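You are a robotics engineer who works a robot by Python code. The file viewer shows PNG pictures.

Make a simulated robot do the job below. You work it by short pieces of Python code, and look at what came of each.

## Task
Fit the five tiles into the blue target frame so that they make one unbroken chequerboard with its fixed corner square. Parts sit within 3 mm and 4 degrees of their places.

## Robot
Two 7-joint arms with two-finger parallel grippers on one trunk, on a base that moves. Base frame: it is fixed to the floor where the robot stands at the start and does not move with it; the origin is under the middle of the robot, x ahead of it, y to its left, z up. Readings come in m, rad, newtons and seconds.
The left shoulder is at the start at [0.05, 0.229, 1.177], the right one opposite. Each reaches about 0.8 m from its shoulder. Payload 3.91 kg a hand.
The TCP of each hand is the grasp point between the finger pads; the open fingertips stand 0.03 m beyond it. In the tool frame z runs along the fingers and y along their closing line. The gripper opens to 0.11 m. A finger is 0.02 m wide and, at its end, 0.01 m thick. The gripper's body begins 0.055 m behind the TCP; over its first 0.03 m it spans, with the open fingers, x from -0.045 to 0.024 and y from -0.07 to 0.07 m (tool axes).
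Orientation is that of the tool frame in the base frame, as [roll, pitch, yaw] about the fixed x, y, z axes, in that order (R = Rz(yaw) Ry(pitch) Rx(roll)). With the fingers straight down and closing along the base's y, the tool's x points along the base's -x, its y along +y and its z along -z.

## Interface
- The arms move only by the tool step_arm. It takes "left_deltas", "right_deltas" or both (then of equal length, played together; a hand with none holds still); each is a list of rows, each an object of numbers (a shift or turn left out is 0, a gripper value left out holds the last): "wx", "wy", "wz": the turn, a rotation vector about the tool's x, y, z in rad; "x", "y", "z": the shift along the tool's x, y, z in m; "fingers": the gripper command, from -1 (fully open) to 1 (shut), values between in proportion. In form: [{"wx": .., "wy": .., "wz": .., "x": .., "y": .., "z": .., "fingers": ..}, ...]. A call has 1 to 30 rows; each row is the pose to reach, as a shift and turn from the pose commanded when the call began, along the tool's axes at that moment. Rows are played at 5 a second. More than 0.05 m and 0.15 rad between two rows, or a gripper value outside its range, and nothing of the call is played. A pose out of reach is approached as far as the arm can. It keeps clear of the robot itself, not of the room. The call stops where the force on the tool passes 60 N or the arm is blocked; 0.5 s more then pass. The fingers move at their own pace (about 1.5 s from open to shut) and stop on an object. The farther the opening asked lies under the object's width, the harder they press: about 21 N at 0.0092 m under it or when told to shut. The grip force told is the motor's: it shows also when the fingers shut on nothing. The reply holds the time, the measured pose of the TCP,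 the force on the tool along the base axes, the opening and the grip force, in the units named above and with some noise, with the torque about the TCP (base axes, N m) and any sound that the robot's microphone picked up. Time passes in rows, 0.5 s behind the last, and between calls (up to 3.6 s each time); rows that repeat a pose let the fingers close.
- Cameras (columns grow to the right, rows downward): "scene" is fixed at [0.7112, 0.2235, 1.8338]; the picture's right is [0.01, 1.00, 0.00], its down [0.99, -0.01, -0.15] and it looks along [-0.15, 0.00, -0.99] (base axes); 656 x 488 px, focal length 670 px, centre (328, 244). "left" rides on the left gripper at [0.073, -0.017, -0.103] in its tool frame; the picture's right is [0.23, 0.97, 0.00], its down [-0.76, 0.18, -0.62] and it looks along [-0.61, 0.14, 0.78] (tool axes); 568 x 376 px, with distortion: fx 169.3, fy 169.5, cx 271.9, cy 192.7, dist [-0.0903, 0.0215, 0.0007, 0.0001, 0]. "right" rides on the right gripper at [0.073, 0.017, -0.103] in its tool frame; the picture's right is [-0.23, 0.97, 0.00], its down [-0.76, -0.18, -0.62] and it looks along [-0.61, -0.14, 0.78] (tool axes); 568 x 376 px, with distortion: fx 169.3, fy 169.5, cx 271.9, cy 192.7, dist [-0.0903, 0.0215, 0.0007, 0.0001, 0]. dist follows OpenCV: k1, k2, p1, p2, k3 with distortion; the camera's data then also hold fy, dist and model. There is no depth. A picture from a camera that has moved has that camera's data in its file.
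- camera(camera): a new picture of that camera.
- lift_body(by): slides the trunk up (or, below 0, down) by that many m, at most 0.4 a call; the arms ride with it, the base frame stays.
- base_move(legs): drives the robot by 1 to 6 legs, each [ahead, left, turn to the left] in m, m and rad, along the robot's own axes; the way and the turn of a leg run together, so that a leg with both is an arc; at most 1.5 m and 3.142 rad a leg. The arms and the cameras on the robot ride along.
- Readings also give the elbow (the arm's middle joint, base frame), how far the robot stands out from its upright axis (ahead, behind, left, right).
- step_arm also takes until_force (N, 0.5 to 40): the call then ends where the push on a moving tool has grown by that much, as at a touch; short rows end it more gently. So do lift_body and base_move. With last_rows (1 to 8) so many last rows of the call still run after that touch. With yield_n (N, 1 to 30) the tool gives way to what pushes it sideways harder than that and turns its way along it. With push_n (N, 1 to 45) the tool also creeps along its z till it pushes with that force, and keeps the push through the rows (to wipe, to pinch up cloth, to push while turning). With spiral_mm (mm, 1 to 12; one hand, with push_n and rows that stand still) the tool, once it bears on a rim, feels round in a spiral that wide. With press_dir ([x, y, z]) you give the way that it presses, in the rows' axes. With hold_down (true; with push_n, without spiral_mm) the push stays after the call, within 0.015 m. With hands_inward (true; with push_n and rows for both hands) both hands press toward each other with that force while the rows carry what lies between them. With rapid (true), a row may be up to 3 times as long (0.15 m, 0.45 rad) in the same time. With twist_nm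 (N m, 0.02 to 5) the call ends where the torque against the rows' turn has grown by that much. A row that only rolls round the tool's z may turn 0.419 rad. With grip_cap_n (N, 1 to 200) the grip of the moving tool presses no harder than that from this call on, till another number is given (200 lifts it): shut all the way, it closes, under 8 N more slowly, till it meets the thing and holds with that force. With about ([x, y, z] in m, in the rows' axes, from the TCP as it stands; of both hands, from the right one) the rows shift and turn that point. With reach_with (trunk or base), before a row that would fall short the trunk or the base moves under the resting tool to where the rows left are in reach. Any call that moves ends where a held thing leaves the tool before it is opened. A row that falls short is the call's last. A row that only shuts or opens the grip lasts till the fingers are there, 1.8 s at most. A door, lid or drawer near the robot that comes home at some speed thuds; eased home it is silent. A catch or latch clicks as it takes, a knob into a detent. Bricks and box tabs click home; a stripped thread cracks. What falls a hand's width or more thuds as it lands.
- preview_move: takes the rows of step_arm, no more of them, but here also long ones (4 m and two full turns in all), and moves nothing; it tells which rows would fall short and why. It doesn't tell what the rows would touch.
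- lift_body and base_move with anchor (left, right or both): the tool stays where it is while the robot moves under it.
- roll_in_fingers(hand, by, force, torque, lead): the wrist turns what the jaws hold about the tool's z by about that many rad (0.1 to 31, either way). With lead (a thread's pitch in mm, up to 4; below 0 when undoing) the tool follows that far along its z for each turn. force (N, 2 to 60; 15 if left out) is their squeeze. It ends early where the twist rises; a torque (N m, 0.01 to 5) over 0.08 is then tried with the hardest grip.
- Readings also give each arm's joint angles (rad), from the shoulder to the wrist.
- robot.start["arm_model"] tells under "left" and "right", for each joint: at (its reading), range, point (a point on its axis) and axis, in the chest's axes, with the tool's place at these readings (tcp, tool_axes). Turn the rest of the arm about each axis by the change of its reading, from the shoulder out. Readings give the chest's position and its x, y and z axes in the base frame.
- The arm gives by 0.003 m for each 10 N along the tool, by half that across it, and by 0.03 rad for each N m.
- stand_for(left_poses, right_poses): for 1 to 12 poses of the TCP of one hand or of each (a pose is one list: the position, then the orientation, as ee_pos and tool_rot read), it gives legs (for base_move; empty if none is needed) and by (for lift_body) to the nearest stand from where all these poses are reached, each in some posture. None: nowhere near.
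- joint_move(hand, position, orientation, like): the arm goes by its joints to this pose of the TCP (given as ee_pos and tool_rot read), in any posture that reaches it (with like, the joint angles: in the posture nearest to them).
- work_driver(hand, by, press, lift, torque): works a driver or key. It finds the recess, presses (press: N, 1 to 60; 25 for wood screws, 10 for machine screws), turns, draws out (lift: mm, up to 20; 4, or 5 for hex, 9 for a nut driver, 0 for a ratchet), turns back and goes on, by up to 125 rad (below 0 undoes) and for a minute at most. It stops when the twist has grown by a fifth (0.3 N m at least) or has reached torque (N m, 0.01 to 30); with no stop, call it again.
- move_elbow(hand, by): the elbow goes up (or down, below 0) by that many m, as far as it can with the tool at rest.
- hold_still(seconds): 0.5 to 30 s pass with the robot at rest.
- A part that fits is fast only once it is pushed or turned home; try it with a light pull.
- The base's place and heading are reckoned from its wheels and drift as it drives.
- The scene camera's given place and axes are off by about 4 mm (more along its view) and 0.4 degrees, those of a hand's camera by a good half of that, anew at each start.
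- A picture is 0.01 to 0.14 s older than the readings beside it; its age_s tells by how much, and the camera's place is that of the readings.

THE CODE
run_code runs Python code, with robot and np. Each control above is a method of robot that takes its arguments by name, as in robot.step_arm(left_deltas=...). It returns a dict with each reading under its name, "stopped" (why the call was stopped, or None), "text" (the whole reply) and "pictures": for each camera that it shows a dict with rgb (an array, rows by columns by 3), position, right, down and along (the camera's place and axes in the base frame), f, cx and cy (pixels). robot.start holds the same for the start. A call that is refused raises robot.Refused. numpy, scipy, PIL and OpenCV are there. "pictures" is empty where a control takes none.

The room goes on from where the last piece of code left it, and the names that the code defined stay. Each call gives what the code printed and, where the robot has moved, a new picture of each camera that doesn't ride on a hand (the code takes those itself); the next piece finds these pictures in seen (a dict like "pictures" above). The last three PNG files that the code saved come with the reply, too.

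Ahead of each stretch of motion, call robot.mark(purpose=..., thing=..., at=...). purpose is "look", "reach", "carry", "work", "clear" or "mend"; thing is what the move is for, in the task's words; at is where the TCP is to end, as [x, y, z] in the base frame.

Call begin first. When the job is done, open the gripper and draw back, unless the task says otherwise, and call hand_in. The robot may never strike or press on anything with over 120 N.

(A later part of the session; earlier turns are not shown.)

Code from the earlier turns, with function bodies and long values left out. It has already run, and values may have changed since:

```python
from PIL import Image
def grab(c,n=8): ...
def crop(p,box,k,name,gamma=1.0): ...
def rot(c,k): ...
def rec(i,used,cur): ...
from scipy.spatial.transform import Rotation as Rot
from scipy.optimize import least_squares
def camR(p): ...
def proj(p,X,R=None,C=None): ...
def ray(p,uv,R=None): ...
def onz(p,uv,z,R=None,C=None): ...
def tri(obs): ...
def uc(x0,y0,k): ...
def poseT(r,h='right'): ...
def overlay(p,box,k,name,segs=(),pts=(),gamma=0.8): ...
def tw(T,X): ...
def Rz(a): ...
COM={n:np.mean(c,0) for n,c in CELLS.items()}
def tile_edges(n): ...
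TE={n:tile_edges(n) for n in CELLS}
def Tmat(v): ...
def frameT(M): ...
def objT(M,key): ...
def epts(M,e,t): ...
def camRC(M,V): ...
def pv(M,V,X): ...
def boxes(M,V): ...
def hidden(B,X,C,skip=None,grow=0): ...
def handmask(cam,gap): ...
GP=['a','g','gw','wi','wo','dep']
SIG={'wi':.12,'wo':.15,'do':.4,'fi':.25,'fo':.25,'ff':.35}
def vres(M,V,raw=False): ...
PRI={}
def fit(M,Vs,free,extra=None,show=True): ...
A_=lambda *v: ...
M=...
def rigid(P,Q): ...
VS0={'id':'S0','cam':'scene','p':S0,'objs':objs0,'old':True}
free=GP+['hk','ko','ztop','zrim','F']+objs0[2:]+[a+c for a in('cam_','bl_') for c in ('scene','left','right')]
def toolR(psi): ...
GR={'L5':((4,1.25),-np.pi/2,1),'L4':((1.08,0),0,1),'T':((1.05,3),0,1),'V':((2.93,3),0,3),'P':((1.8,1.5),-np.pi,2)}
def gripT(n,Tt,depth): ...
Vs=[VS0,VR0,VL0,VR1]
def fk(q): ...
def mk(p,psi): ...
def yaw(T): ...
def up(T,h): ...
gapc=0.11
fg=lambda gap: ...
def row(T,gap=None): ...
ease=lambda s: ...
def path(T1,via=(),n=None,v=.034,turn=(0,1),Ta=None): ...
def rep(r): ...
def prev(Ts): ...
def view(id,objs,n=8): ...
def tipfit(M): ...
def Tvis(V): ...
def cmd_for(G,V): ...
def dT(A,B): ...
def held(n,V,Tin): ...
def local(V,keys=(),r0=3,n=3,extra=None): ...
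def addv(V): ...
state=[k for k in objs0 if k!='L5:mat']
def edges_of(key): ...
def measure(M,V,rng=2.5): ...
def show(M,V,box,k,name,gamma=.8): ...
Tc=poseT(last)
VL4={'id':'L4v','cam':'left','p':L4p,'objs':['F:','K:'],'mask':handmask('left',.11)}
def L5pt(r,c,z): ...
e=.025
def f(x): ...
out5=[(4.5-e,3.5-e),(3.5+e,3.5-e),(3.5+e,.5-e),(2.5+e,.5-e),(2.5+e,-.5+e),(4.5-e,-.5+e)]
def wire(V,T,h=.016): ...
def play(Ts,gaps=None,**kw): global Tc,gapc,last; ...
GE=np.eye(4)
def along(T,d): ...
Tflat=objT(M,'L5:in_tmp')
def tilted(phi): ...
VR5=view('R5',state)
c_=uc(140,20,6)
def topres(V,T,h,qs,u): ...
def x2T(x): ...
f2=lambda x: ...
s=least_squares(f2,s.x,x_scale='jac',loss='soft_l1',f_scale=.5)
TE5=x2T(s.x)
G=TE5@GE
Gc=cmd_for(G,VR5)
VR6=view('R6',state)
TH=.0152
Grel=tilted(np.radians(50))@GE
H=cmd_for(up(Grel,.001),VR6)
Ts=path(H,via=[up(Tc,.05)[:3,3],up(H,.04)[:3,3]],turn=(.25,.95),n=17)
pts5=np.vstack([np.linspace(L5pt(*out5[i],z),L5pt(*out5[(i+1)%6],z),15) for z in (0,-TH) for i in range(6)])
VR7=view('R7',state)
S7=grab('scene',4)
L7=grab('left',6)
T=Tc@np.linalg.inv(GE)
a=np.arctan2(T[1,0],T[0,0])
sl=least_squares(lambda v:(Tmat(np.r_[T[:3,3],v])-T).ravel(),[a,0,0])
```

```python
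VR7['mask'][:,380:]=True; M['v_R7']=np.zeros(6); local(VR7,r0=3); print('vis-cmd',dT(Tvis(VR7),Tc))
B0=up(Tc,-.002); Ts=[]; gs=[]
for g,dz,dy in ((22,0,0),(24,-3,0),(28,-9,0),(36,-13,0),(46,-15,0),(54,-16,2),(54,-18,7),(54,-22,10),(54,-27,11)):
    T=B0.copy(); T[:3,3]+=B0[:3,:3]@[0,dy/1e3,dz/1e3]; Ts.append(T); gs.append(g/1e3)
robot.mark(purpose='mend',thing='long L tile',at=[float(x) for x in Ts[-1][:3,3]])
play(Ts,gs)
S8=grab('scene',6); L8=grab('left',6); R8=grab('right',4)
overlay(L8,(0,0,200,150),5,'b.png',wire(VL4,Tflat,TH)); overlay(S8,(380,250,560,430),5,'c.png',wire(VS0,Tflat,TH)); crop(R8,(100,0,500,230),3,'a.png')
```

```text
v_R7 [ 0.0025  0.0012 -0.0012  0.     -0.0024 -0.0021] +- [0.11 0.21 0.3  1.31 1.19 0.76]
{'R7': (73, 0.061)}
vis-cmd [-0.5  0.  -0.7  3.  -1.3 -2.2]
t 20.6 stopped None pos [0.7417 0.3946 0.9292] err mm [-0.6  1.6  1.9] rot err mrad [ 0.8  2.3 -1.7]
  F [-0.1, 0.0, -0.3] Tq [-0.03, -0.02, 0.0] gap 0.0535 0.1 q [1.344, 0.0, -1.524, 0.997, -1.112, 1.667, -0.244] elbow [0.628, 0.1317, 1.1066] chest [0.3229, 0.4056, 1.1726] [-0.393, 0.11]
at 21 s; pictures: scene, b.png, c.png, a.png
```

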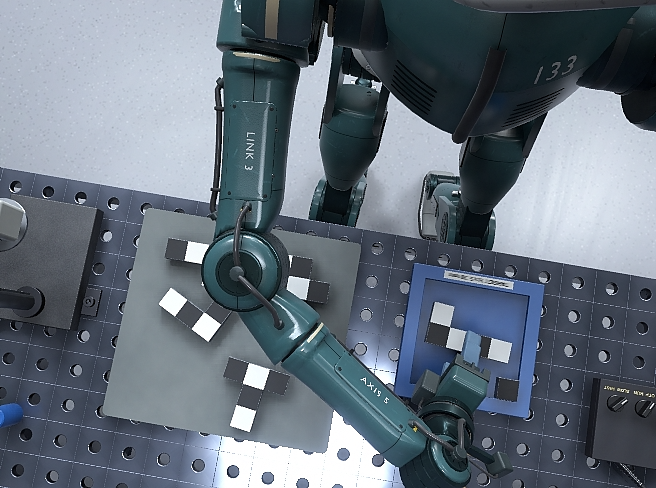

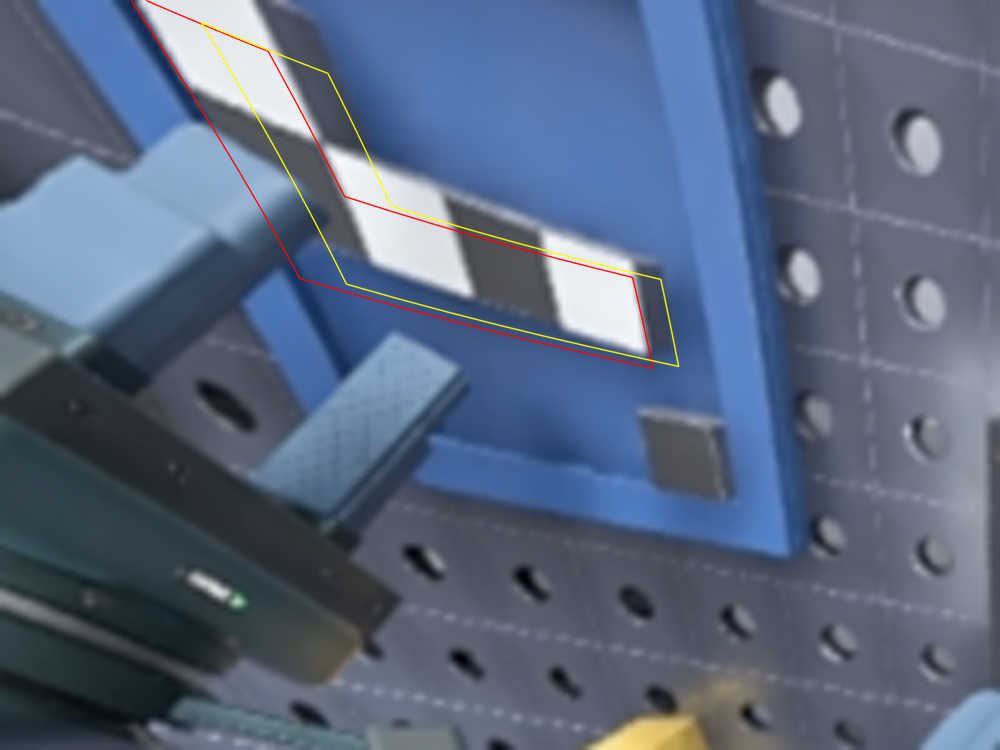

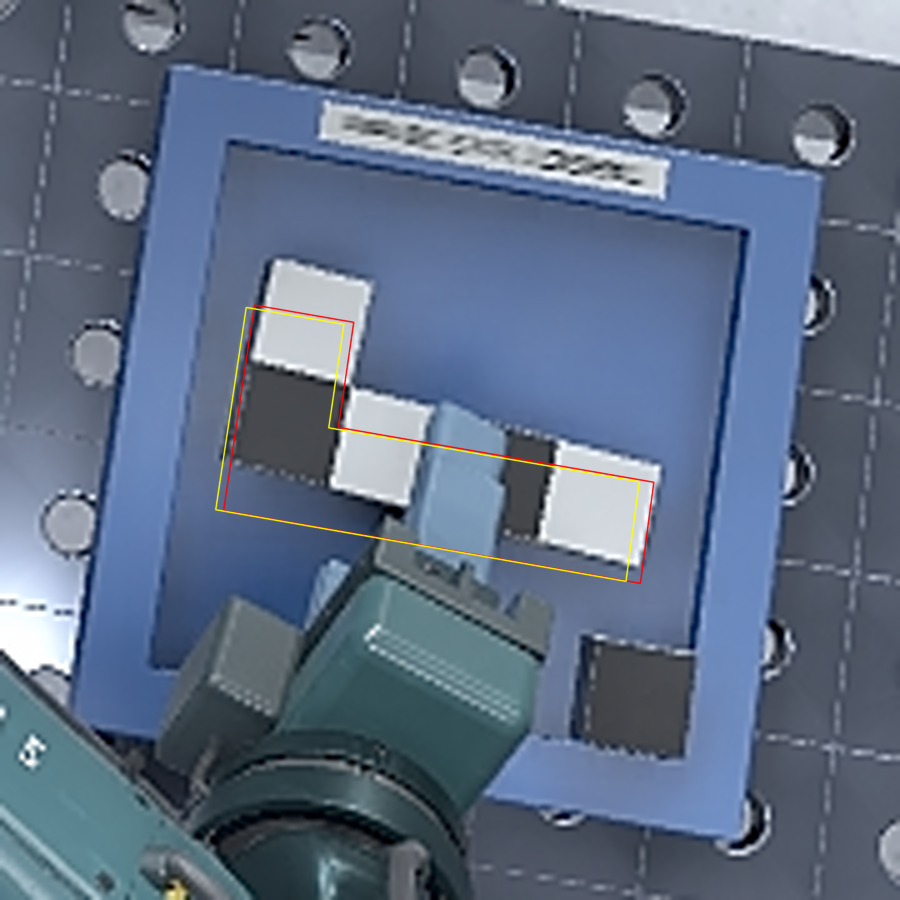

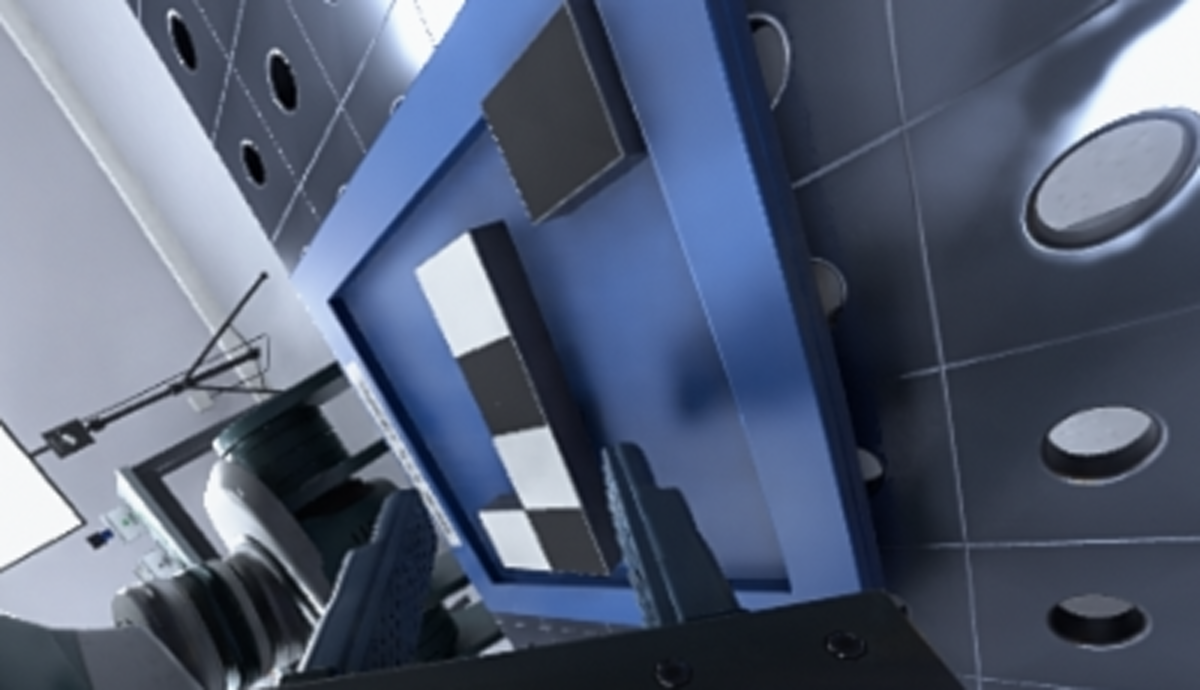

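```python
TE['K']=[]; M['ko']=A_(0,0); free.remove('ko'); M['hk']=A_(.0078)
u5=uc(380,250,5); Rs,Cs=camRC(M,VS0)
def inpose(n,cells,P):
    Fi=np.linalg.inv(frameT(M)); v=rigid([(np.array(c)-COM[n])*.03 for c in cells],tw(Fi,P)[:,:2]); v[:2]-=(COM[n]-2)*.03; return v
M['L5:in0']=inpose('L5',[(3,0),(4,3)],onz(S8,[u5(312,320),u5(599,504)],M['zrim'][0]+.0078,Rs,Cs)); free.append('L5:in0')
VR8=view('R8',state+['L5:in0']); addv(VR8); VR8['mask'][:,335:]=True; M['v_R8']=M['v_R7'].copy()*.5
m=np.ones((488,656),bool); m[250:385,395:560]=False; m[385:430,495:560]=False; m[326:,460:484]=True; m[352:,410:492]=True
VS8={'id':'S8','cam':'scene','p':S8,'objs':['F:','K:','L5:in0'],'old':True,'mask':m}; Vs.append(VS8)
measure(M,VS8,1.5); fit(M,[VS8],['L5:in0']); local(VR8)
for it in range(2):
    for V in Vs: measure(M,V,1.3)
    fit(M,Vs,free,show=it==1)
def fingerpts(gap): return np.array([[x,s*(gap/2+y),z] for s in(-1,1) for x in(-.01,-.005,0,.005,.01) for y in(0,.005,.01) for z in(.03,.02)])
def clear(X,keys):
    # least distance of points to the tiles and frame
    d=9
    for key,Ti,lo,hi in boxes(M,{'objs':keys}):
        q=tw(Ti,X); d=min(d,np.linalg.norm(np.maximum(0,np.maximum(lo-q,q-hi)),axis=1).min())
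    return round(d*1e3,1)
G=gripT('L5',objT(M,'L5:in0'),.007); H=up(G,.014)
Ts=path(H,via=[(Tc[:3,3]+H[:3,3])/2+[0,0,.008]])
print([clear(tw(T,fingerpts(.054)),['F:','K:','L5:in0']) for T in Ts])
robot.mark(purpose='mend',thing='long L tile',at=[float(x) for x in G[:3,3]])
play(Ts,list(np.linspace(.054,.046,len(Ts))))
VR9=view('R9',state+['L5:in0']); addv(VR9); local(VR9); print('vis-cmd',dT(Tvis(VR9),Tc))
show(M,VR9,(100,0,500,230),4,'a.png')
```

```text
cam in read tool [ 0.0718  0.0174 -0.1015] in cmd tool [ 0.0728  0.0155 -0.1021]
L5:in0 [-0.055   0.0127 -0.0795] +- [0.06 0.06 1.48]
{'S8': (54, 0.085)}
v_R8 [ 0.0033 -0.0002 -0.0013  0.0007 -0.0005  0.0023] +- [0.11 0.19 0.16 0.82 0.89 0.83]
{'R8': (116, 0.176)}
a [0.03] +- [0.03]
g [0.0012] +- [0.04]
gw [0.0008] +- [0.02]
wi [0.076] +- [0.09]
wo [0.095] +- [0.11]
dep [0.0076] +- [0.08]
hk [0.0087] +- [0.13]
ztop [0.8867] +- [1.01]
zrim [0.8717] +- [1.01]
F [ 0.7078  0.4214 -0.1898] +- [0.41 0.53 1.59]
L4:mat [ 0.5878  0.0406 -1.7588] +- [0.63 0.66 2.32]
P:mat [0.6189 0.1735 1.3812] +- [0.48 0.59 2.42]
V:mat [ 0.6592  0.0455 -0.654 ] +- [0.61 0.6  1.7 ]
T:mat [ 0.7702  0.1129 -0.3138] +- [0.51 0.53 1.92]
L5:mat [0.7884 0.2021 1.3797] +- [0.42 0.5  1.74]
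cam_scene [-0.0063 -0.0033  0.      0.0051 -0.0073 -0.0048] +- [1.42 2.1  1.31 2.12 1.3  1.99]
cam_left [ 0.0022  0.0017 -0.0008 -0.0037 -0.0019  0.0015] +- [0.81 1.08 1.25 1.59 1.62 1.59]
cam_right [-0.0001  0.0015 -0.0026 -0.0024 -0.0028  0.0035] +- [0.43 0.86 0.7  0.78 1.14 1.28]
bl_scene [0.1164] +- [14.04]
bl_left [0.2096] +- [30.74]
bl_right [0.2041] +- [10.61]
v_R0 [ 0.0003  0.0002 -0.0001 -0.0011  0.0003  0.0004] +- [0.63 0.62 0.55 0.95 1.19 1.28]
v_L0 [-0.0002 -0.     -0.0002 -0.0001  0.0001 -0.0003] +- [0.63 0.62 0.62 1.15 1.29 1.25]
v_R1 [ 0.001   0.0008 -0.0003 -0.0011 -0.0016  0.0012] +- [0.49 0.44 0.35 0.87 1.06 0.7 ]
drift [-0.0018 -0.0038  0.0004] +- [0.96 0.95 1.57]
v_R2 [-0.0004 -0.0001 -0.0004 -0.0019  0.0003  0.0001] +- [0.4  0.38 0.27 0.72 0.82 0.63]
v_R3 [-0.0009 -0.0002  0.0005  0.0005 -0.0004 -0.0009] +- [0.4  0.38 0.28 0.74 0.82 0.64]
L5:mat2 [0.7885 0.2027 1.3759] +- [0.42 0.5  1.87]
v_R4 [-0.0001 -0.0011  0.001   0.0008  0.0004  0.002 ] +- [0.43 0.39 0.31 1.22 1.28 0.91]
v_L4v [-0.      0.0007  0.0005 -0.0011  0.0003 -0.0002] +- [0.6  0.51 0.62 1.14 1.26 1.23]
v_L1v [ 0.0004 -0.0004 -0.0001  0.0013  0.0005  0.0011] +- [0.59 0.51 0.62 1.09 1.21 1.13]
v_R5 [-0.0001  0.0004  0.0001  0.0015 -0.0003 -0.001 ] +- [0.42 0.39 0.33 1.28 1.34 0.93]
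v_R6 [-0.0007 -0.0004 -0.0006  0.0003 -0.0001 -0.0009] +- [0.4  0.36 0.3  1.26 1.31 0.87]
v_R7 [ 0.0001  0.0011 -0.0007 -0.0001 -0.0013 -0.0009] +- [0.46 0.42 0.41 1.34 1.24 0.92]
L5:in0 [-0.055   0.0126 -0.0805] +- [0.1  0.07 1.13]
v_R8 [ 0.0008 -0.0006  0.0003 -0.0013 -0.001   0.001 ] +- [0.46 0.41 0.37 1.07 1.03 0.98]
{'S0': (186, 0.062), 'R0': (53, 0.098), 'L0': (41, 0.076), 'R1': (106, 0.061), 'R2': (261, 0.077), 'R3': (231, 0.136), 'R4': (85, 0.111), 'L4v': (46, 0.053), 'L1v': (80, 0.061), 'R5': (63, 0.097), 'R6': (68, 0.081), 'R7': (73, 0.055), 'R8': (115, 0.08), 'S8': (55, 0.079)}
[np.float64(21.1), np.float64(20.8), np.float64(20.1), np.float64(19.1), np.float64(18.0), np.float64(16.9), np.float64(16.0), np.float64(15.3), np.float64(15.1)]
t 22.7 stopped None pos [0.7103 0.4092 0.9186] err mm [-0.6 -1.   1.3] rot err mrad [0.7 2.5 1.5]
  F [0.0, 0.5, -0.4] Tq [-0.03, 0.0, 0.01] gap 0.0474 0.0 q [1.531, 0.023, -1.73, 1.585, -1.613, 1.412, 0.072] elbow [0.6333, 0.1228, 1.1561] chest [0.3229, 0.4056, 1.1726] [-0.393, 0.11]
cam in read tool [ 0.0721  0.0169 -0.1025] in cmd tool [ 0.071   0.0168 -0.1038]
v_R9 [ 0.0005  0.0016 -0.0001  0.0001  0.0066  0.0001] +- [0.12 0.12 0.06 0.73 0.71 0.44]
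{'R9': (161, 0.129)}
vis-cmd [-1.1 -0.2  2.   1.3  8.1  2.6]
at 23 s; pictures: scene, a.png
```

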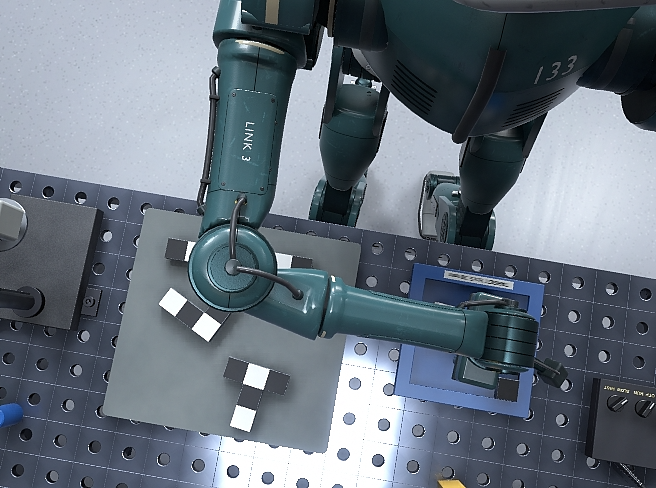

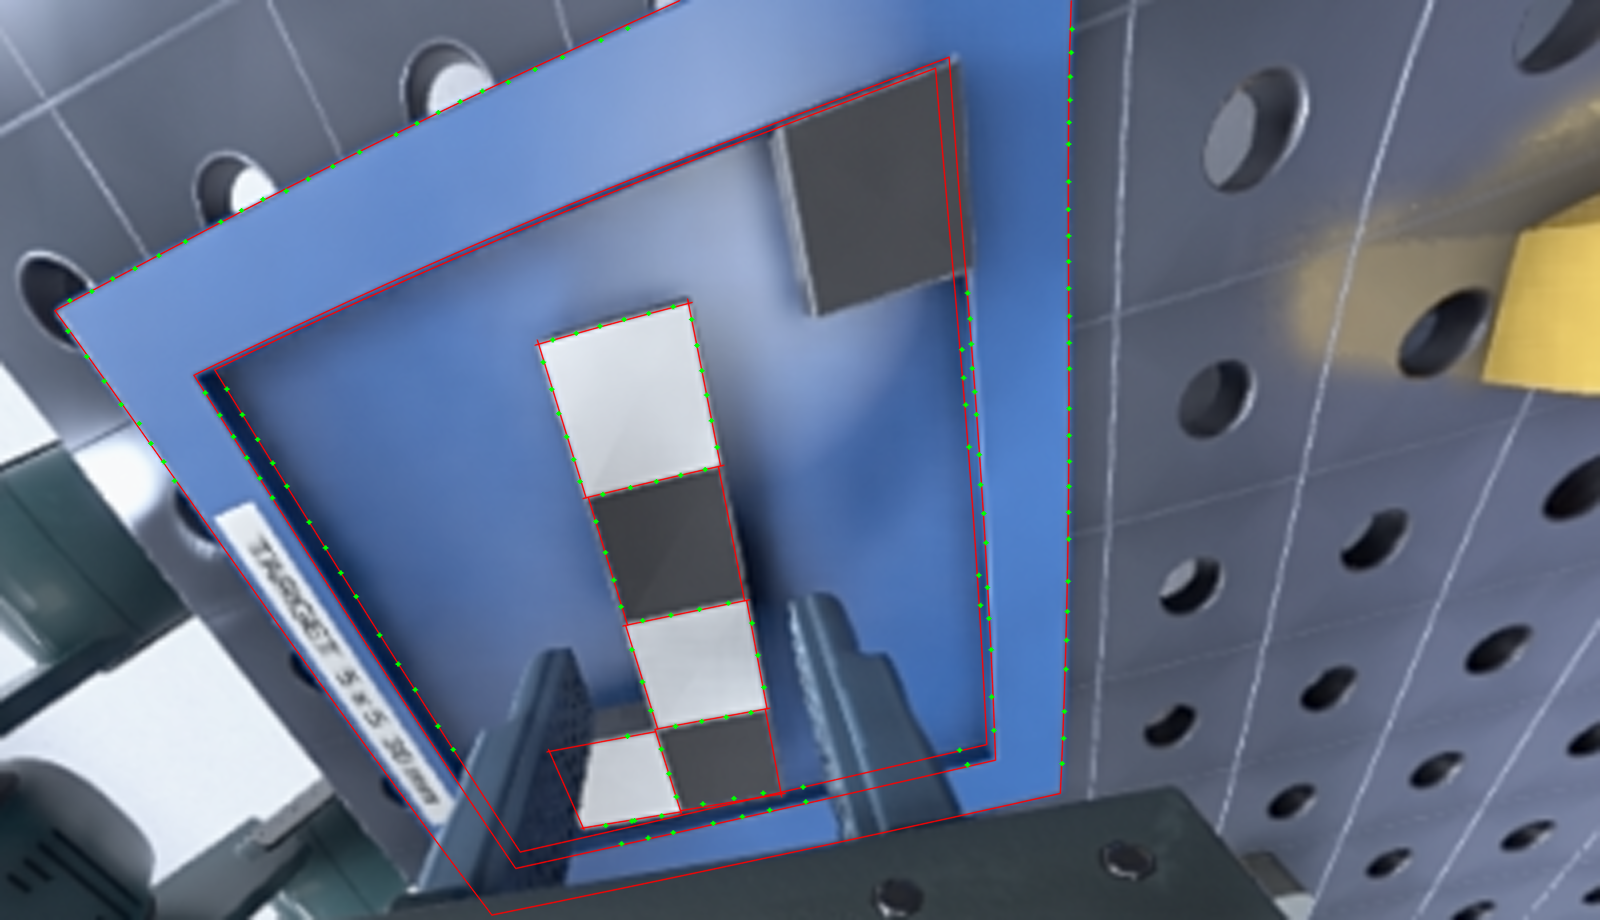

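```python
def gfit(show=True):
    for V in Vs: measure(M,V,1.3)
    fit(M,Vs,free,show=False)
    if show: print({k:np.round(M[k],4) for k in GP+['hk','ztop','zrim','F','cam_right']})
SIG['ff']=.6; SIG['fi']=.35
gfit(); CT=tipfit(M)[1][:3]; print(CT); print('vis-cmd',dT(Tvis(VR9),Tc),M['v_R9'],M['L5:in0'])
G=gripT('L5',objT(M,'L5:in0'),.0075); Gc=cmd_for(G,VR9)
play(path(Gc,n=3)+[Gc],[.044,.04,.038,0])
VR10=view('R10',state+['L5:in1']); addv(VR10); M['L5:in1']=M['L5:in0'].copy(); free.append('L5:in1'); local(VR10,['L5:in1']); print('vis-cmd',dT(Tvis(VR10),Tc))
Tin=np.linalg.inv(Tvis(VR10))@objT(M,'L5:in1'); print('grip vs plan',dT(np.linalg.inv(Tin),gripT('L5',np.eye(4),.0075)))
M['L5:in_tmp']=A_(-.033,-.0002,0)
H=cmd_for(up(objT(M,'L5:in_tmp')@np.linalg.inv(Tin),.003),VR10)
robot.mark(purpose='carry',thing='long L tile',at=[float(x) for x in (objT(M,'L5:in')@np.linalg.inv(Tin))[:3,3]])
Ts=path(H,via=[up(Tc,.006)[:3,3]],n=4)
play(Ts,[0]*4)
VR11=view('R11',state); addv(VR11); k=held('L5',VR11,Tin); free.append(k)
local(VR11,[k]); print('vis-cmd',dT(Tvis(VR11),Tc))
print('in hand change',dT(np.linalg.inv(Tvis(VR11))@objT(M,k),Tin))
def inframe(n,T): return dT(np.linalg.inv(frameT(M))@T,Tmat([*((COM[n]-2)*.03),M['hk'][0],0]))
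print('tile vs place',inframe('L5',objT(M,k)))
show(M,VR11,(100,0,500,230),4,'a.png')
Image.fromarray(np.hstack([crop(V['p'],(210,55,330,220),7,None) for V in (VR10,VR11)])).save('b.png')
```

```text
{'a': array([0.03]), 'g': array([0.0012]), 'gw': array([0.0008]), 'wi': array([0.0758]), 'wo': array([0.0948]), 'dep': array([0.0076]), 'hk': array([0.0083]), 'ztop': array([0.8874]), 'zrim': array([0.8724]), 'F': array([ 0.7079,  0.421 , -0.1896]), 'cam_right': array([-0.0003,  0.0017, -0.0029, -0.0015, -0.0025,  0.0039])}
[ 0.0732  0.017  -0.1054]
vis-cmd [-1.1 -0.3  1.8  1.4  4.   3.4] [-0.      0.0013  0.0001  0.0002  0.0025  0.0009] [-0.0552  0.0126 -0.0797]
t 24.2 stopped None pos [0.7109 0.4093 0.9019] err mm [-0.8 -0.9  0.4] rot err mrad [ 1.9 -2.   3.9]
  F [0.7, 0.3, 0.7] Tq [-0.02, 0.01, -0.02] gap 0.0281 21.4 q [1.504, 0.019, -1.756, 1.58, -1.646, 1.386, 0.075] elbow [0.6345, 0.123, 1.1472] chest [0.3229, 0.4056, 1.1726] [-0.393, 0.11]
cam in read tool [ 0.0737  0.0165 -0.1023] in cmd tool [ 0.0725  0.0156 -0.1029]
v_R10 [-0.0007 -0.0009  0.0003 -0.0003  0.0004  0.0004] +- [0.21 0.13 0.07 0.83 1.13 0.53]
L5:in1 [-0.056   0.0126 -0.0762] +- [0.1  0.05 1.1 ]
{'R10': (165, 0.099)}
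vis-cmd [-1.9 -0.7  0.9  1.3 -1.4  5.6]
grip vs plan [ 0.  -0.6 -0.8  1.3 -5.3 -1.3]
t 25.3 stopped None pos [0.7311 0.394  0.9064] err mm [-0.8  0.2  1.9] rot err mrad [ 2.3 -5.1 -3.4]
  F [-1.1, -0.3, -0.3] Tq [-0.02, 0.0, -0.01] gap 0.028 20.8 q [1.511, 0.051, -1.749, 1.536, -1.63, 1.388, -0.07] elbow [0.6318, 0.1137, 1.1524] chest [0.3229, 0.4055, 1.1726] [-0.393, 0.11]
cam in read tool [ 0.0713  0.0164 -0.1014] in cmd tool [ 0.071   0.0153 -0.1037]
v_R11 [ 0.0001  0.0009 -0.0003  0.0004  0.0007 -0.0016] +- [0.21 0.14 0.11 0.88 1.16 0.46]
L5:R11 [ 0.7238  0.3937  0.8839 -0.1964 -0.0068  0.001 ] +- [0.1  0.06 0.15 1.09 2.96 9.16]
{'R11': (197, 0.117)}
vis-cmd [-2.  -0.3  1.2  0.5 -1.9 -1.8]
in hand change [-0.1 -0.   0.1  1.5 -6.1 -0.7]
tile vs place [-33.2   0.2   3.2  -6.8   1.   -6.8]
at 25 s; pictures: scene, a.png, b.png
```

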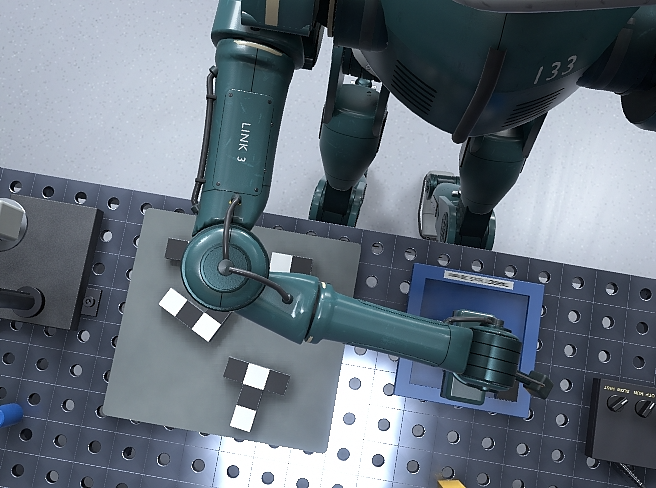

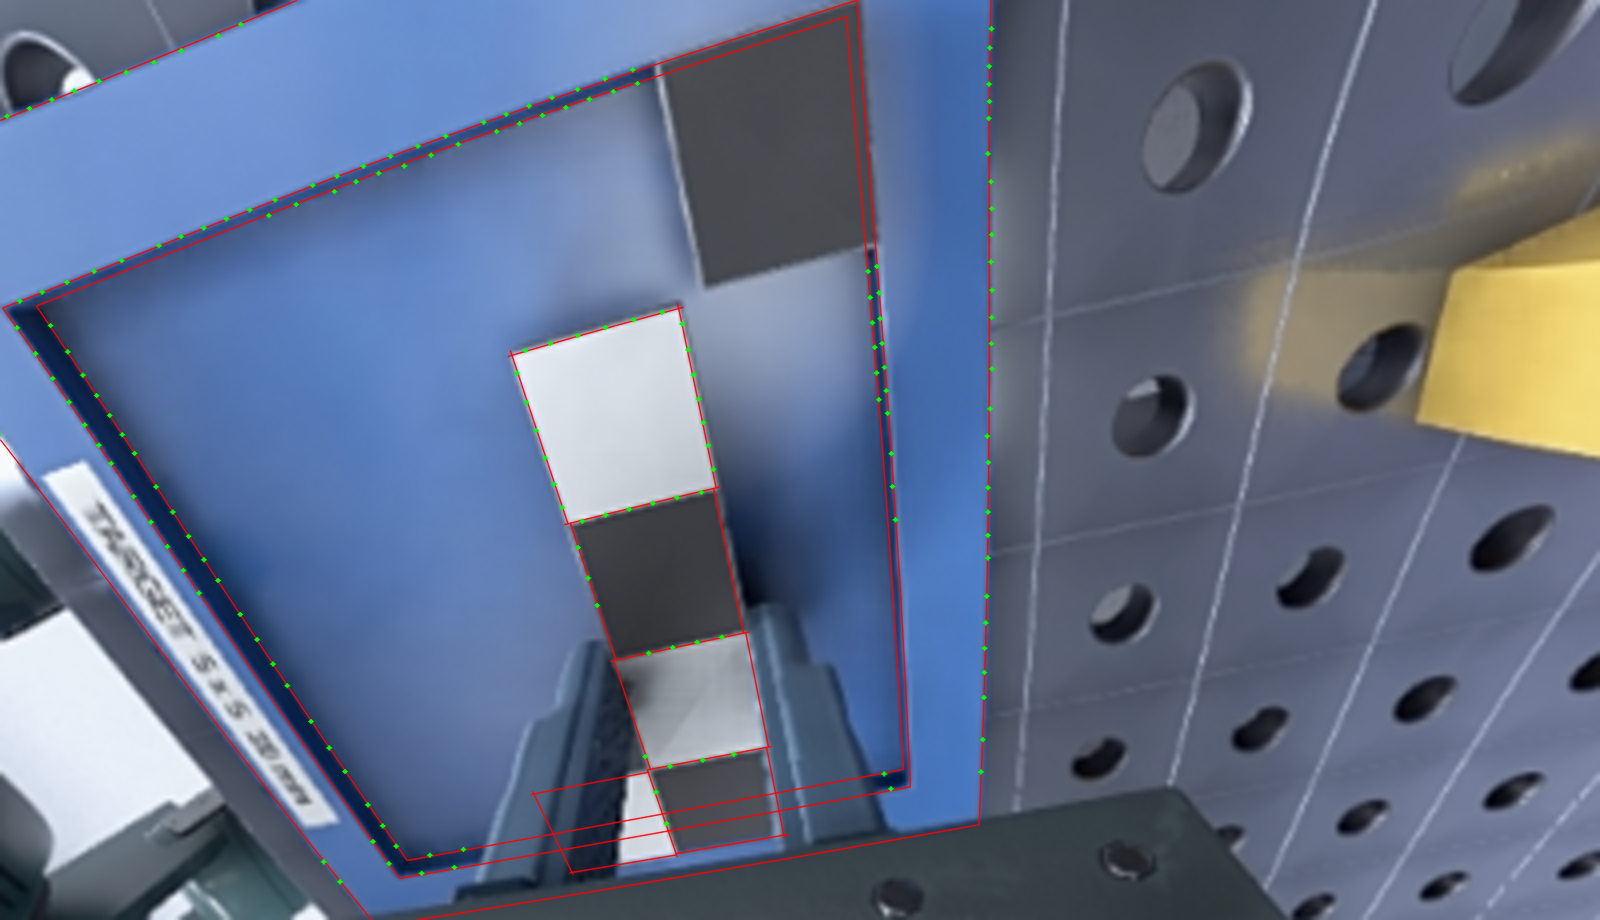

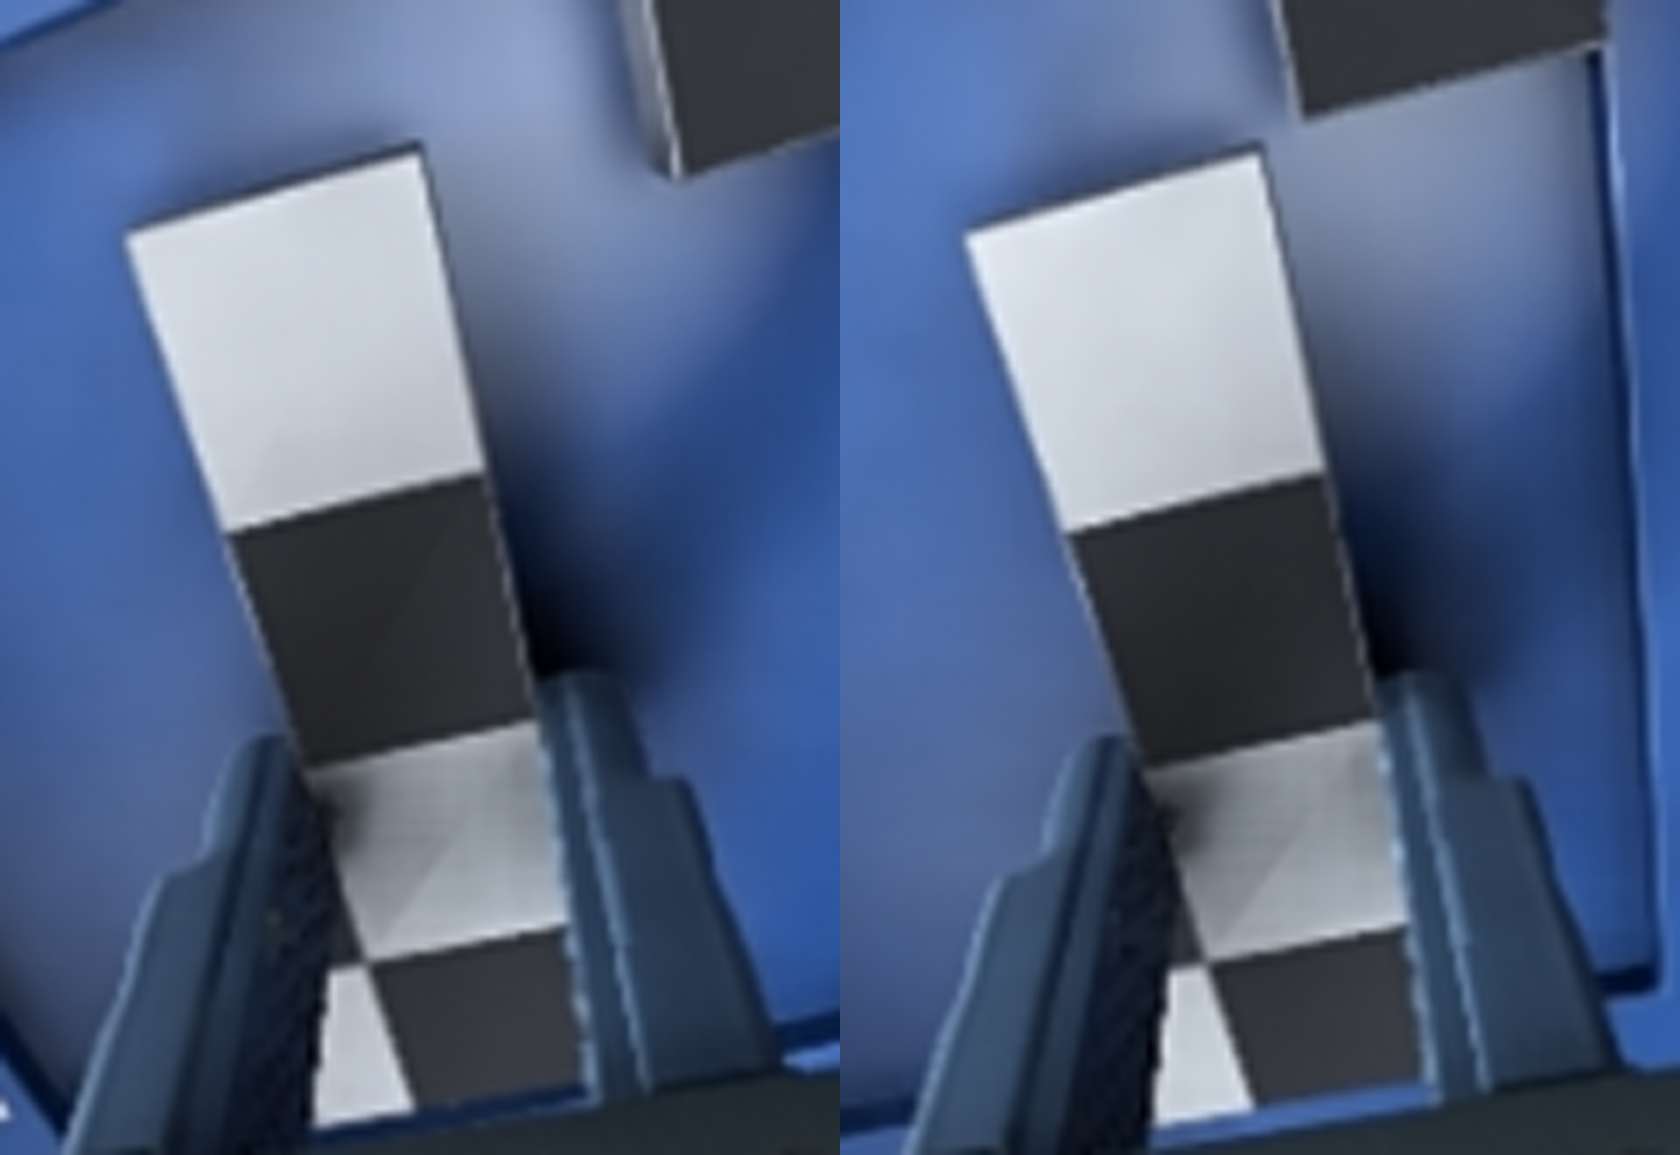

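```python
def placeT(n,off=(0,0),h=0): return frameT(M)@Tmat([*((COM[n]-2)*.03+np.array(off)),M['hk'][0]+h,0])
Gp=placeT('L5',(.0005,-.0004),.0008)@np.linalg.inv(Tin); H=cmd_for(Gp,VR11)
Ts=path(H,via=[up(H,.003)[:3,3]],n=5)
play(Ts,[0]*len(Ts))
def lookheld(n,id,Tin,img=True):
    V=view(id,state); addv(V); k=held(n,V,Tin); free.append(k)
    ex=lambda m:np.zeros(0)
    PRI[k]=(M[k].copy(),A_(.01,.01,.01,.1,.02,.02))
    local(V,[k]); print('vis-cmd',dT(Tvis(V),Tc))
    print('in hand change',dT(np.linalg.inv(Tvis(V))@objT(M,k),Tin))
    print('tile vs place',inframe(n,objT(M,k)),' by grip',inframe(n,Tvis(V)@Tin))
    if img: show(M,V,(80,0,480,230),4,'a.png'); crop(V['p'],(80,0,480,230),4,'b.png',.8)
    return V,k
VR12,k=lookheld('L5','R12',Tin)
```

```text
t 26.8 stopped None pos [0.764  0.3867 0.9019] err mm [-0.8 -0.1 -0. ] rot err mrad [-1.  -3.  -3.8]
  F [-0.4, -0.5, -0.1] Tq [0.01, 0.0, -0.06] gap 0.028 21.0 q [1.503, 0.026, -1.742, 1.393, -1.614, 1.388, -0.197] elbow [0.6306, 0.1218, 1.1466] chest [0.3228, 0.4056, 1.1726] [-0.393, 0.11]
cam in read tool [ 0.0726  0.018  -0.1036] in cmd tool [ 0.0722  0.0171 -0.1036]
v_R12 [-0.0012  0.0006  0.0001  0.     -0.0006 -0.0015] +- [0.19 0.16 0.19 0.94 1.19 0.55]
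L5:R12 [ 0.7571  0.3873  0.8818 -0.1914 -0.0061 -0.0005] +- [0.09 0.07 0.2  1.12 2.92 8.23]
{'R12': (181, 0.123)}
vis-cmd [-1.6  0.3  1.6 -0.8 -0.3 -3.9]
in hand change [ 0.   0.   0.  -1.8 -4.5 -0.3]
tile vs place [ 0.7  0.2  1.1 -6.1 -0.5 -1.8]  by grip [ 0.7  0.2  1.1 -1.6  1.3 -2.1]
at 27 s; pictures: scene, a.png, b.png
```

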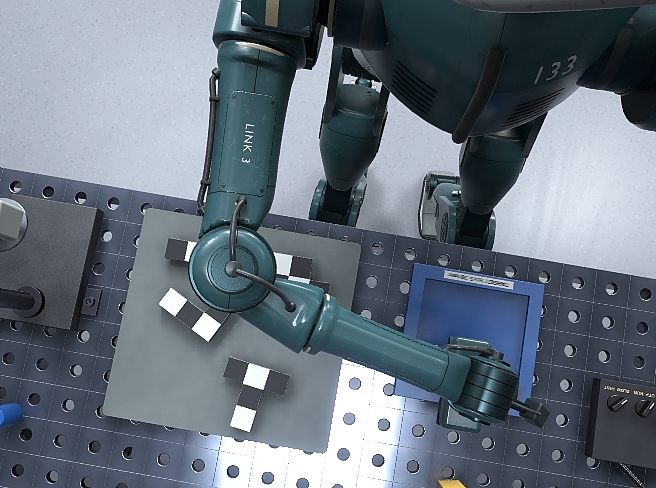

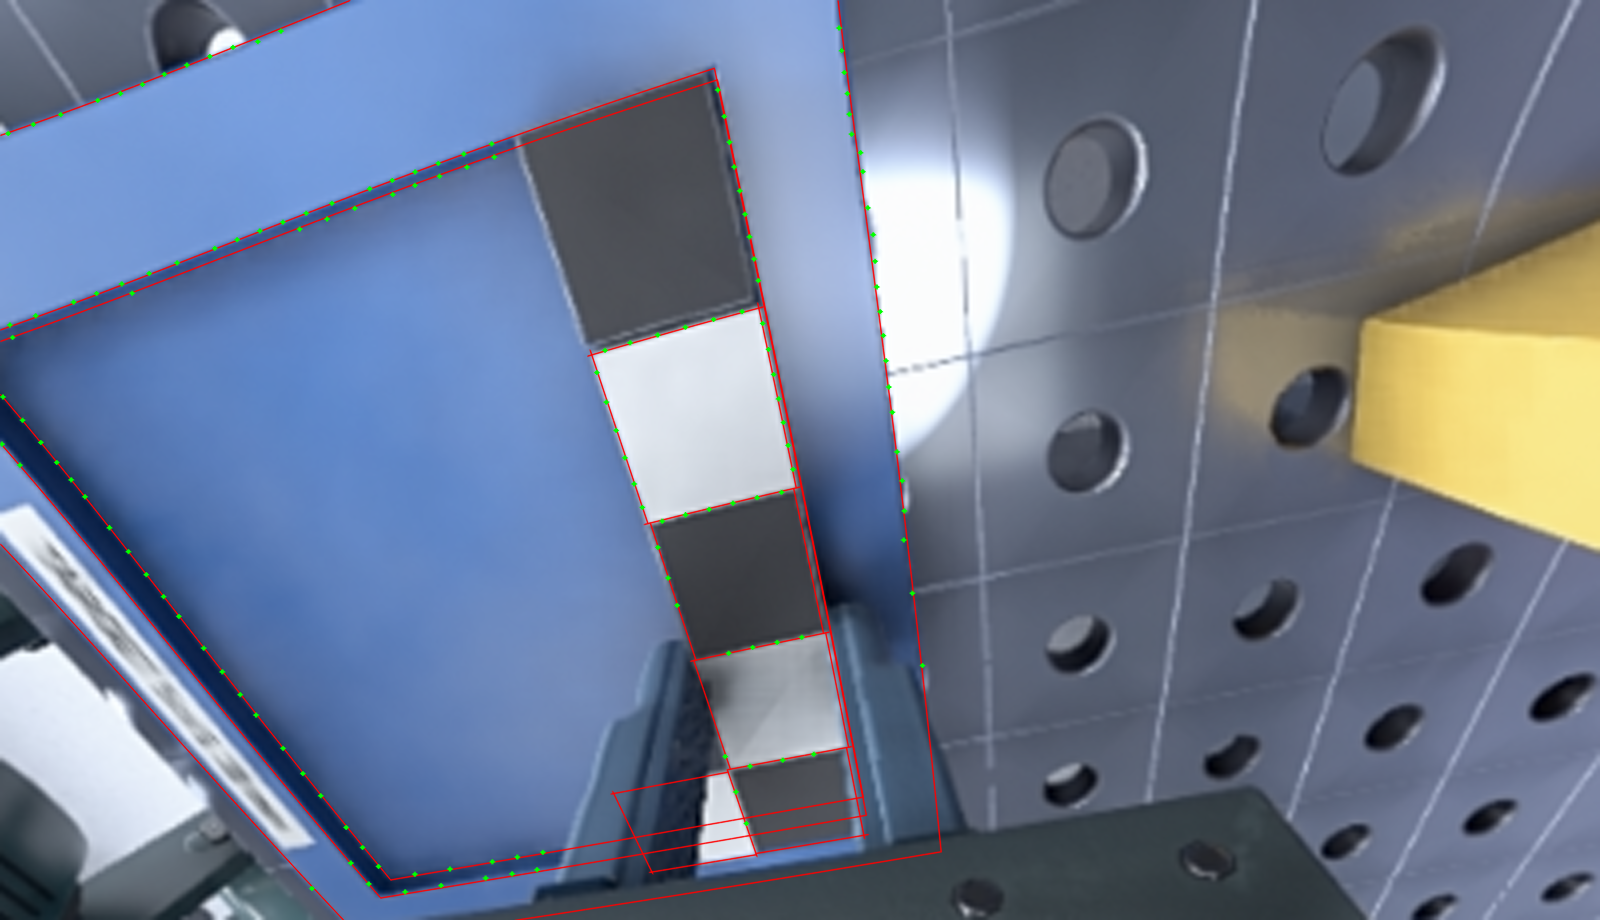

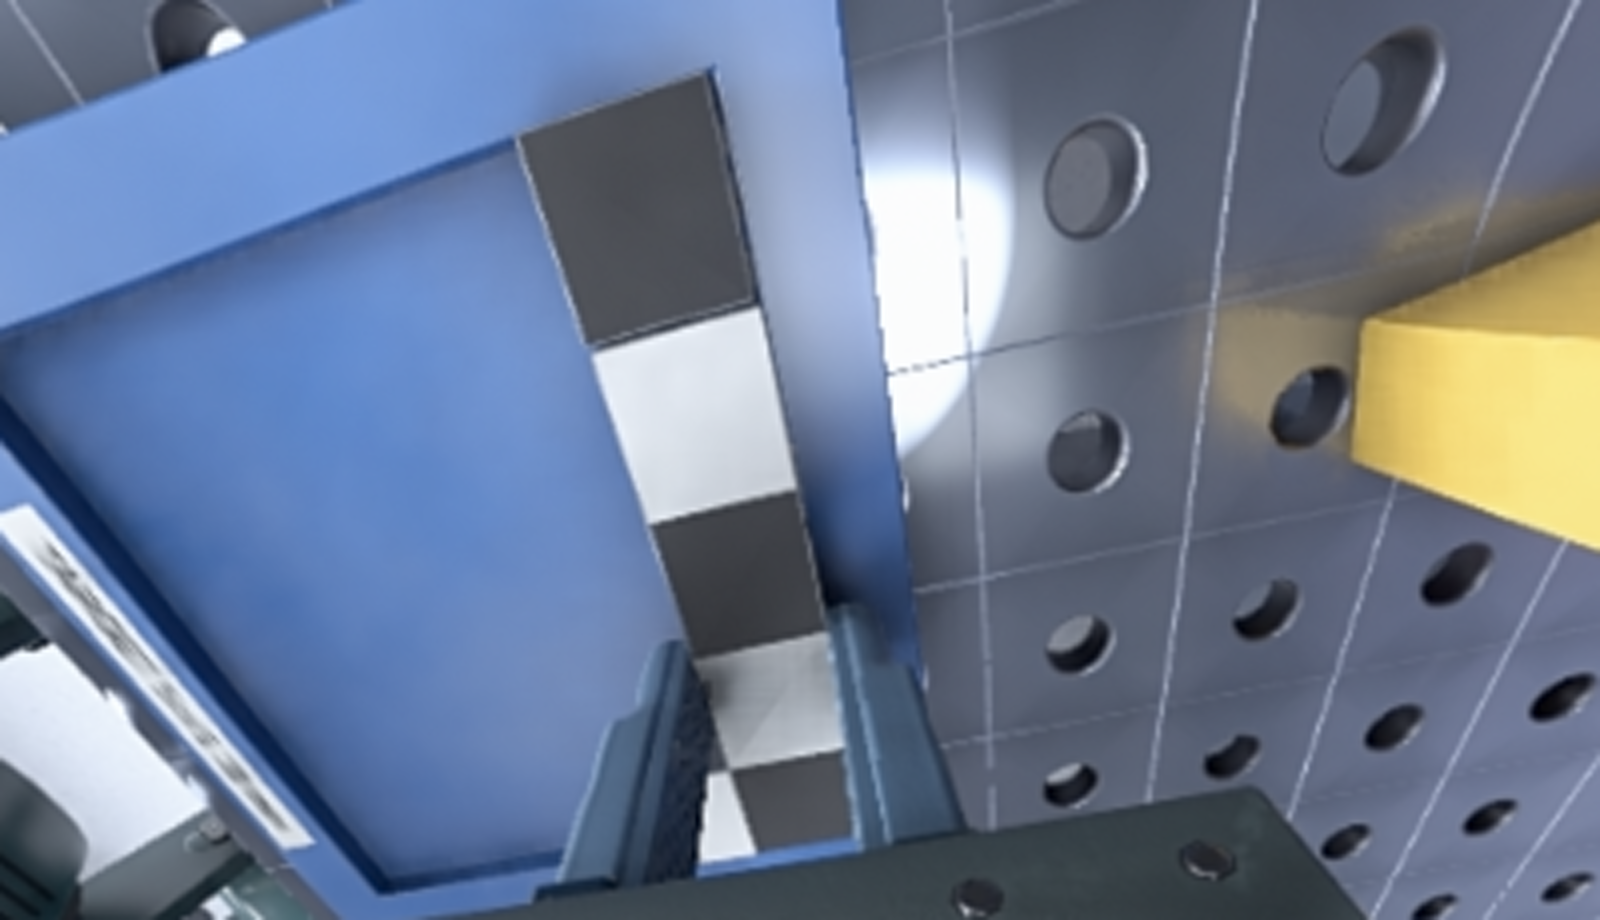

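```python
NAME={'L5':'long L tile','L4':'short L tile','T':'T tile','V':'V tile','P':'P tile'}
fl=lambda T:[float(x) for x in T[:3,3]]
def release(n,gap,h=.018):
    robot.mark(purpose='clear',thing=NAME[n],at=fl(up(Tc,h)))
    Ts=[Tc.copy()]+path(up(Tc,h),n=2); play(Ts,[gap]*len(Ts))
    state.append(n+':in'); free.append(n+':in')
def reach(n,id,gap,depth,hov=.022,**kw):
    G=gripT(n,objT(M,n+':mat'),depth); H=up(G,hov)
    Ts=path(H,via=[up(Tc,.045)[:3,3],up(H,.04)[:3,3]],v=.046,**kw); prev(Ts)
    gs=list(gapc+(gap-gapc)*ease((np.arange(1,len(Ts)+1)-1)/(len(Ts)-4)))
    cl=[float(clear(tw(T,fingerpts(g)),state)) for T,g in zip(Ts,gs)]; print(cl); assert min(cl)>5
    robot.mark(purpose='reach',thing=NAME[n],at=fl(G))
    play(Ts,gs)
    V=view(id,state); addv(V); local(V); print('vis-cmd',dT(Tvis(V),Tc)); show(M,V,(80,0,480,230),4,'a.png'); return V
def scenelook(id,keys,name='b.png'):
    m=np.ones((488,656),bool); m[250:430,385:560]=False
    V={'id':id,'cam':'scene','p':grab('scene',8),'objs':[k for k in state if not k.endswith('mat')],'old':True,'mask':m}; Vs.append(V)
    for r0 in (1.8,1.2): measure(M,V,r0); fit(M,[V],keys,show=r0<1.5)
    crop(V['p'],(380,250,560,430),5,name); return V
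release('L5',.040)
GR['L4']=((1.08,0),0,1)
VR13=reach('L4','R13',.046,.010)
VS13=scenelook('S13',['L5:in'])
```

```text
t 28.0 stopped None pos [0.7637 0.3861 0.9209] err mm [-1.1 -0.7  1. ] rot err mrad [-1.  -3.  -3.8]
  F [-0.3, -0.2, -0.3] Tq [-0.01, 0.01, 0.02] gap 0.0402 0.1 q [1.532, 0.031, -1.719, 1.407, -1.59, 1.415, -0.194] elbow [0.6325, 0.1207, 1.1589] chest [0.3229, 0.4056, 1.1726] [-0.393, 0.11]
every row is in reach
[14.1, 25.7, 36.8, 45.1, 57.5, 72.2, 50.5, 50.2, 49.5, 47.5, 43.2, 36.8, 27.5, 18.7, 15.0]
t 31.2 stopped None pos [0.5782 0.0324 0.9287] err mm [-0.4  0.3 -0.7] rot err mrad [-1.6 -3.3  4. ]
  F [0.2, -0.1, 0.0] Tq [-0.01, 0.01, 0.0] gap 0.0457 0.0 q [1.62, 1.408, -1.819, 2.279, -1.698, 1.414, -0.703] elbow [0.3366, -0.1417, 1.1683] chest [0.3222, 0.4052, 1.1694] [-0.393, 0.11]
cam in read tool [ 0.0718  0.0164 -0.103 ] in cmd tool [ 0.0722  0.0153 -0.1023]
v_R13 [ 0.0014 -0.0001 -0.0006 -0.0019  0.0006 -0.0008] +- [0.12 0.14 0.06 0.86 0.77 0.29]
{'R13': (150, 0.094)}
vis-cmd [-0.2 -0.6 -0.1 -2.9 -0.6  5.3]
L5:in [0.0011 0.0004 0.0008] +- [0.06 0.06 1.4 ]
{'S13': (70, 0.088)}
at 31 s; pictures: scene, a.png, b.png
```

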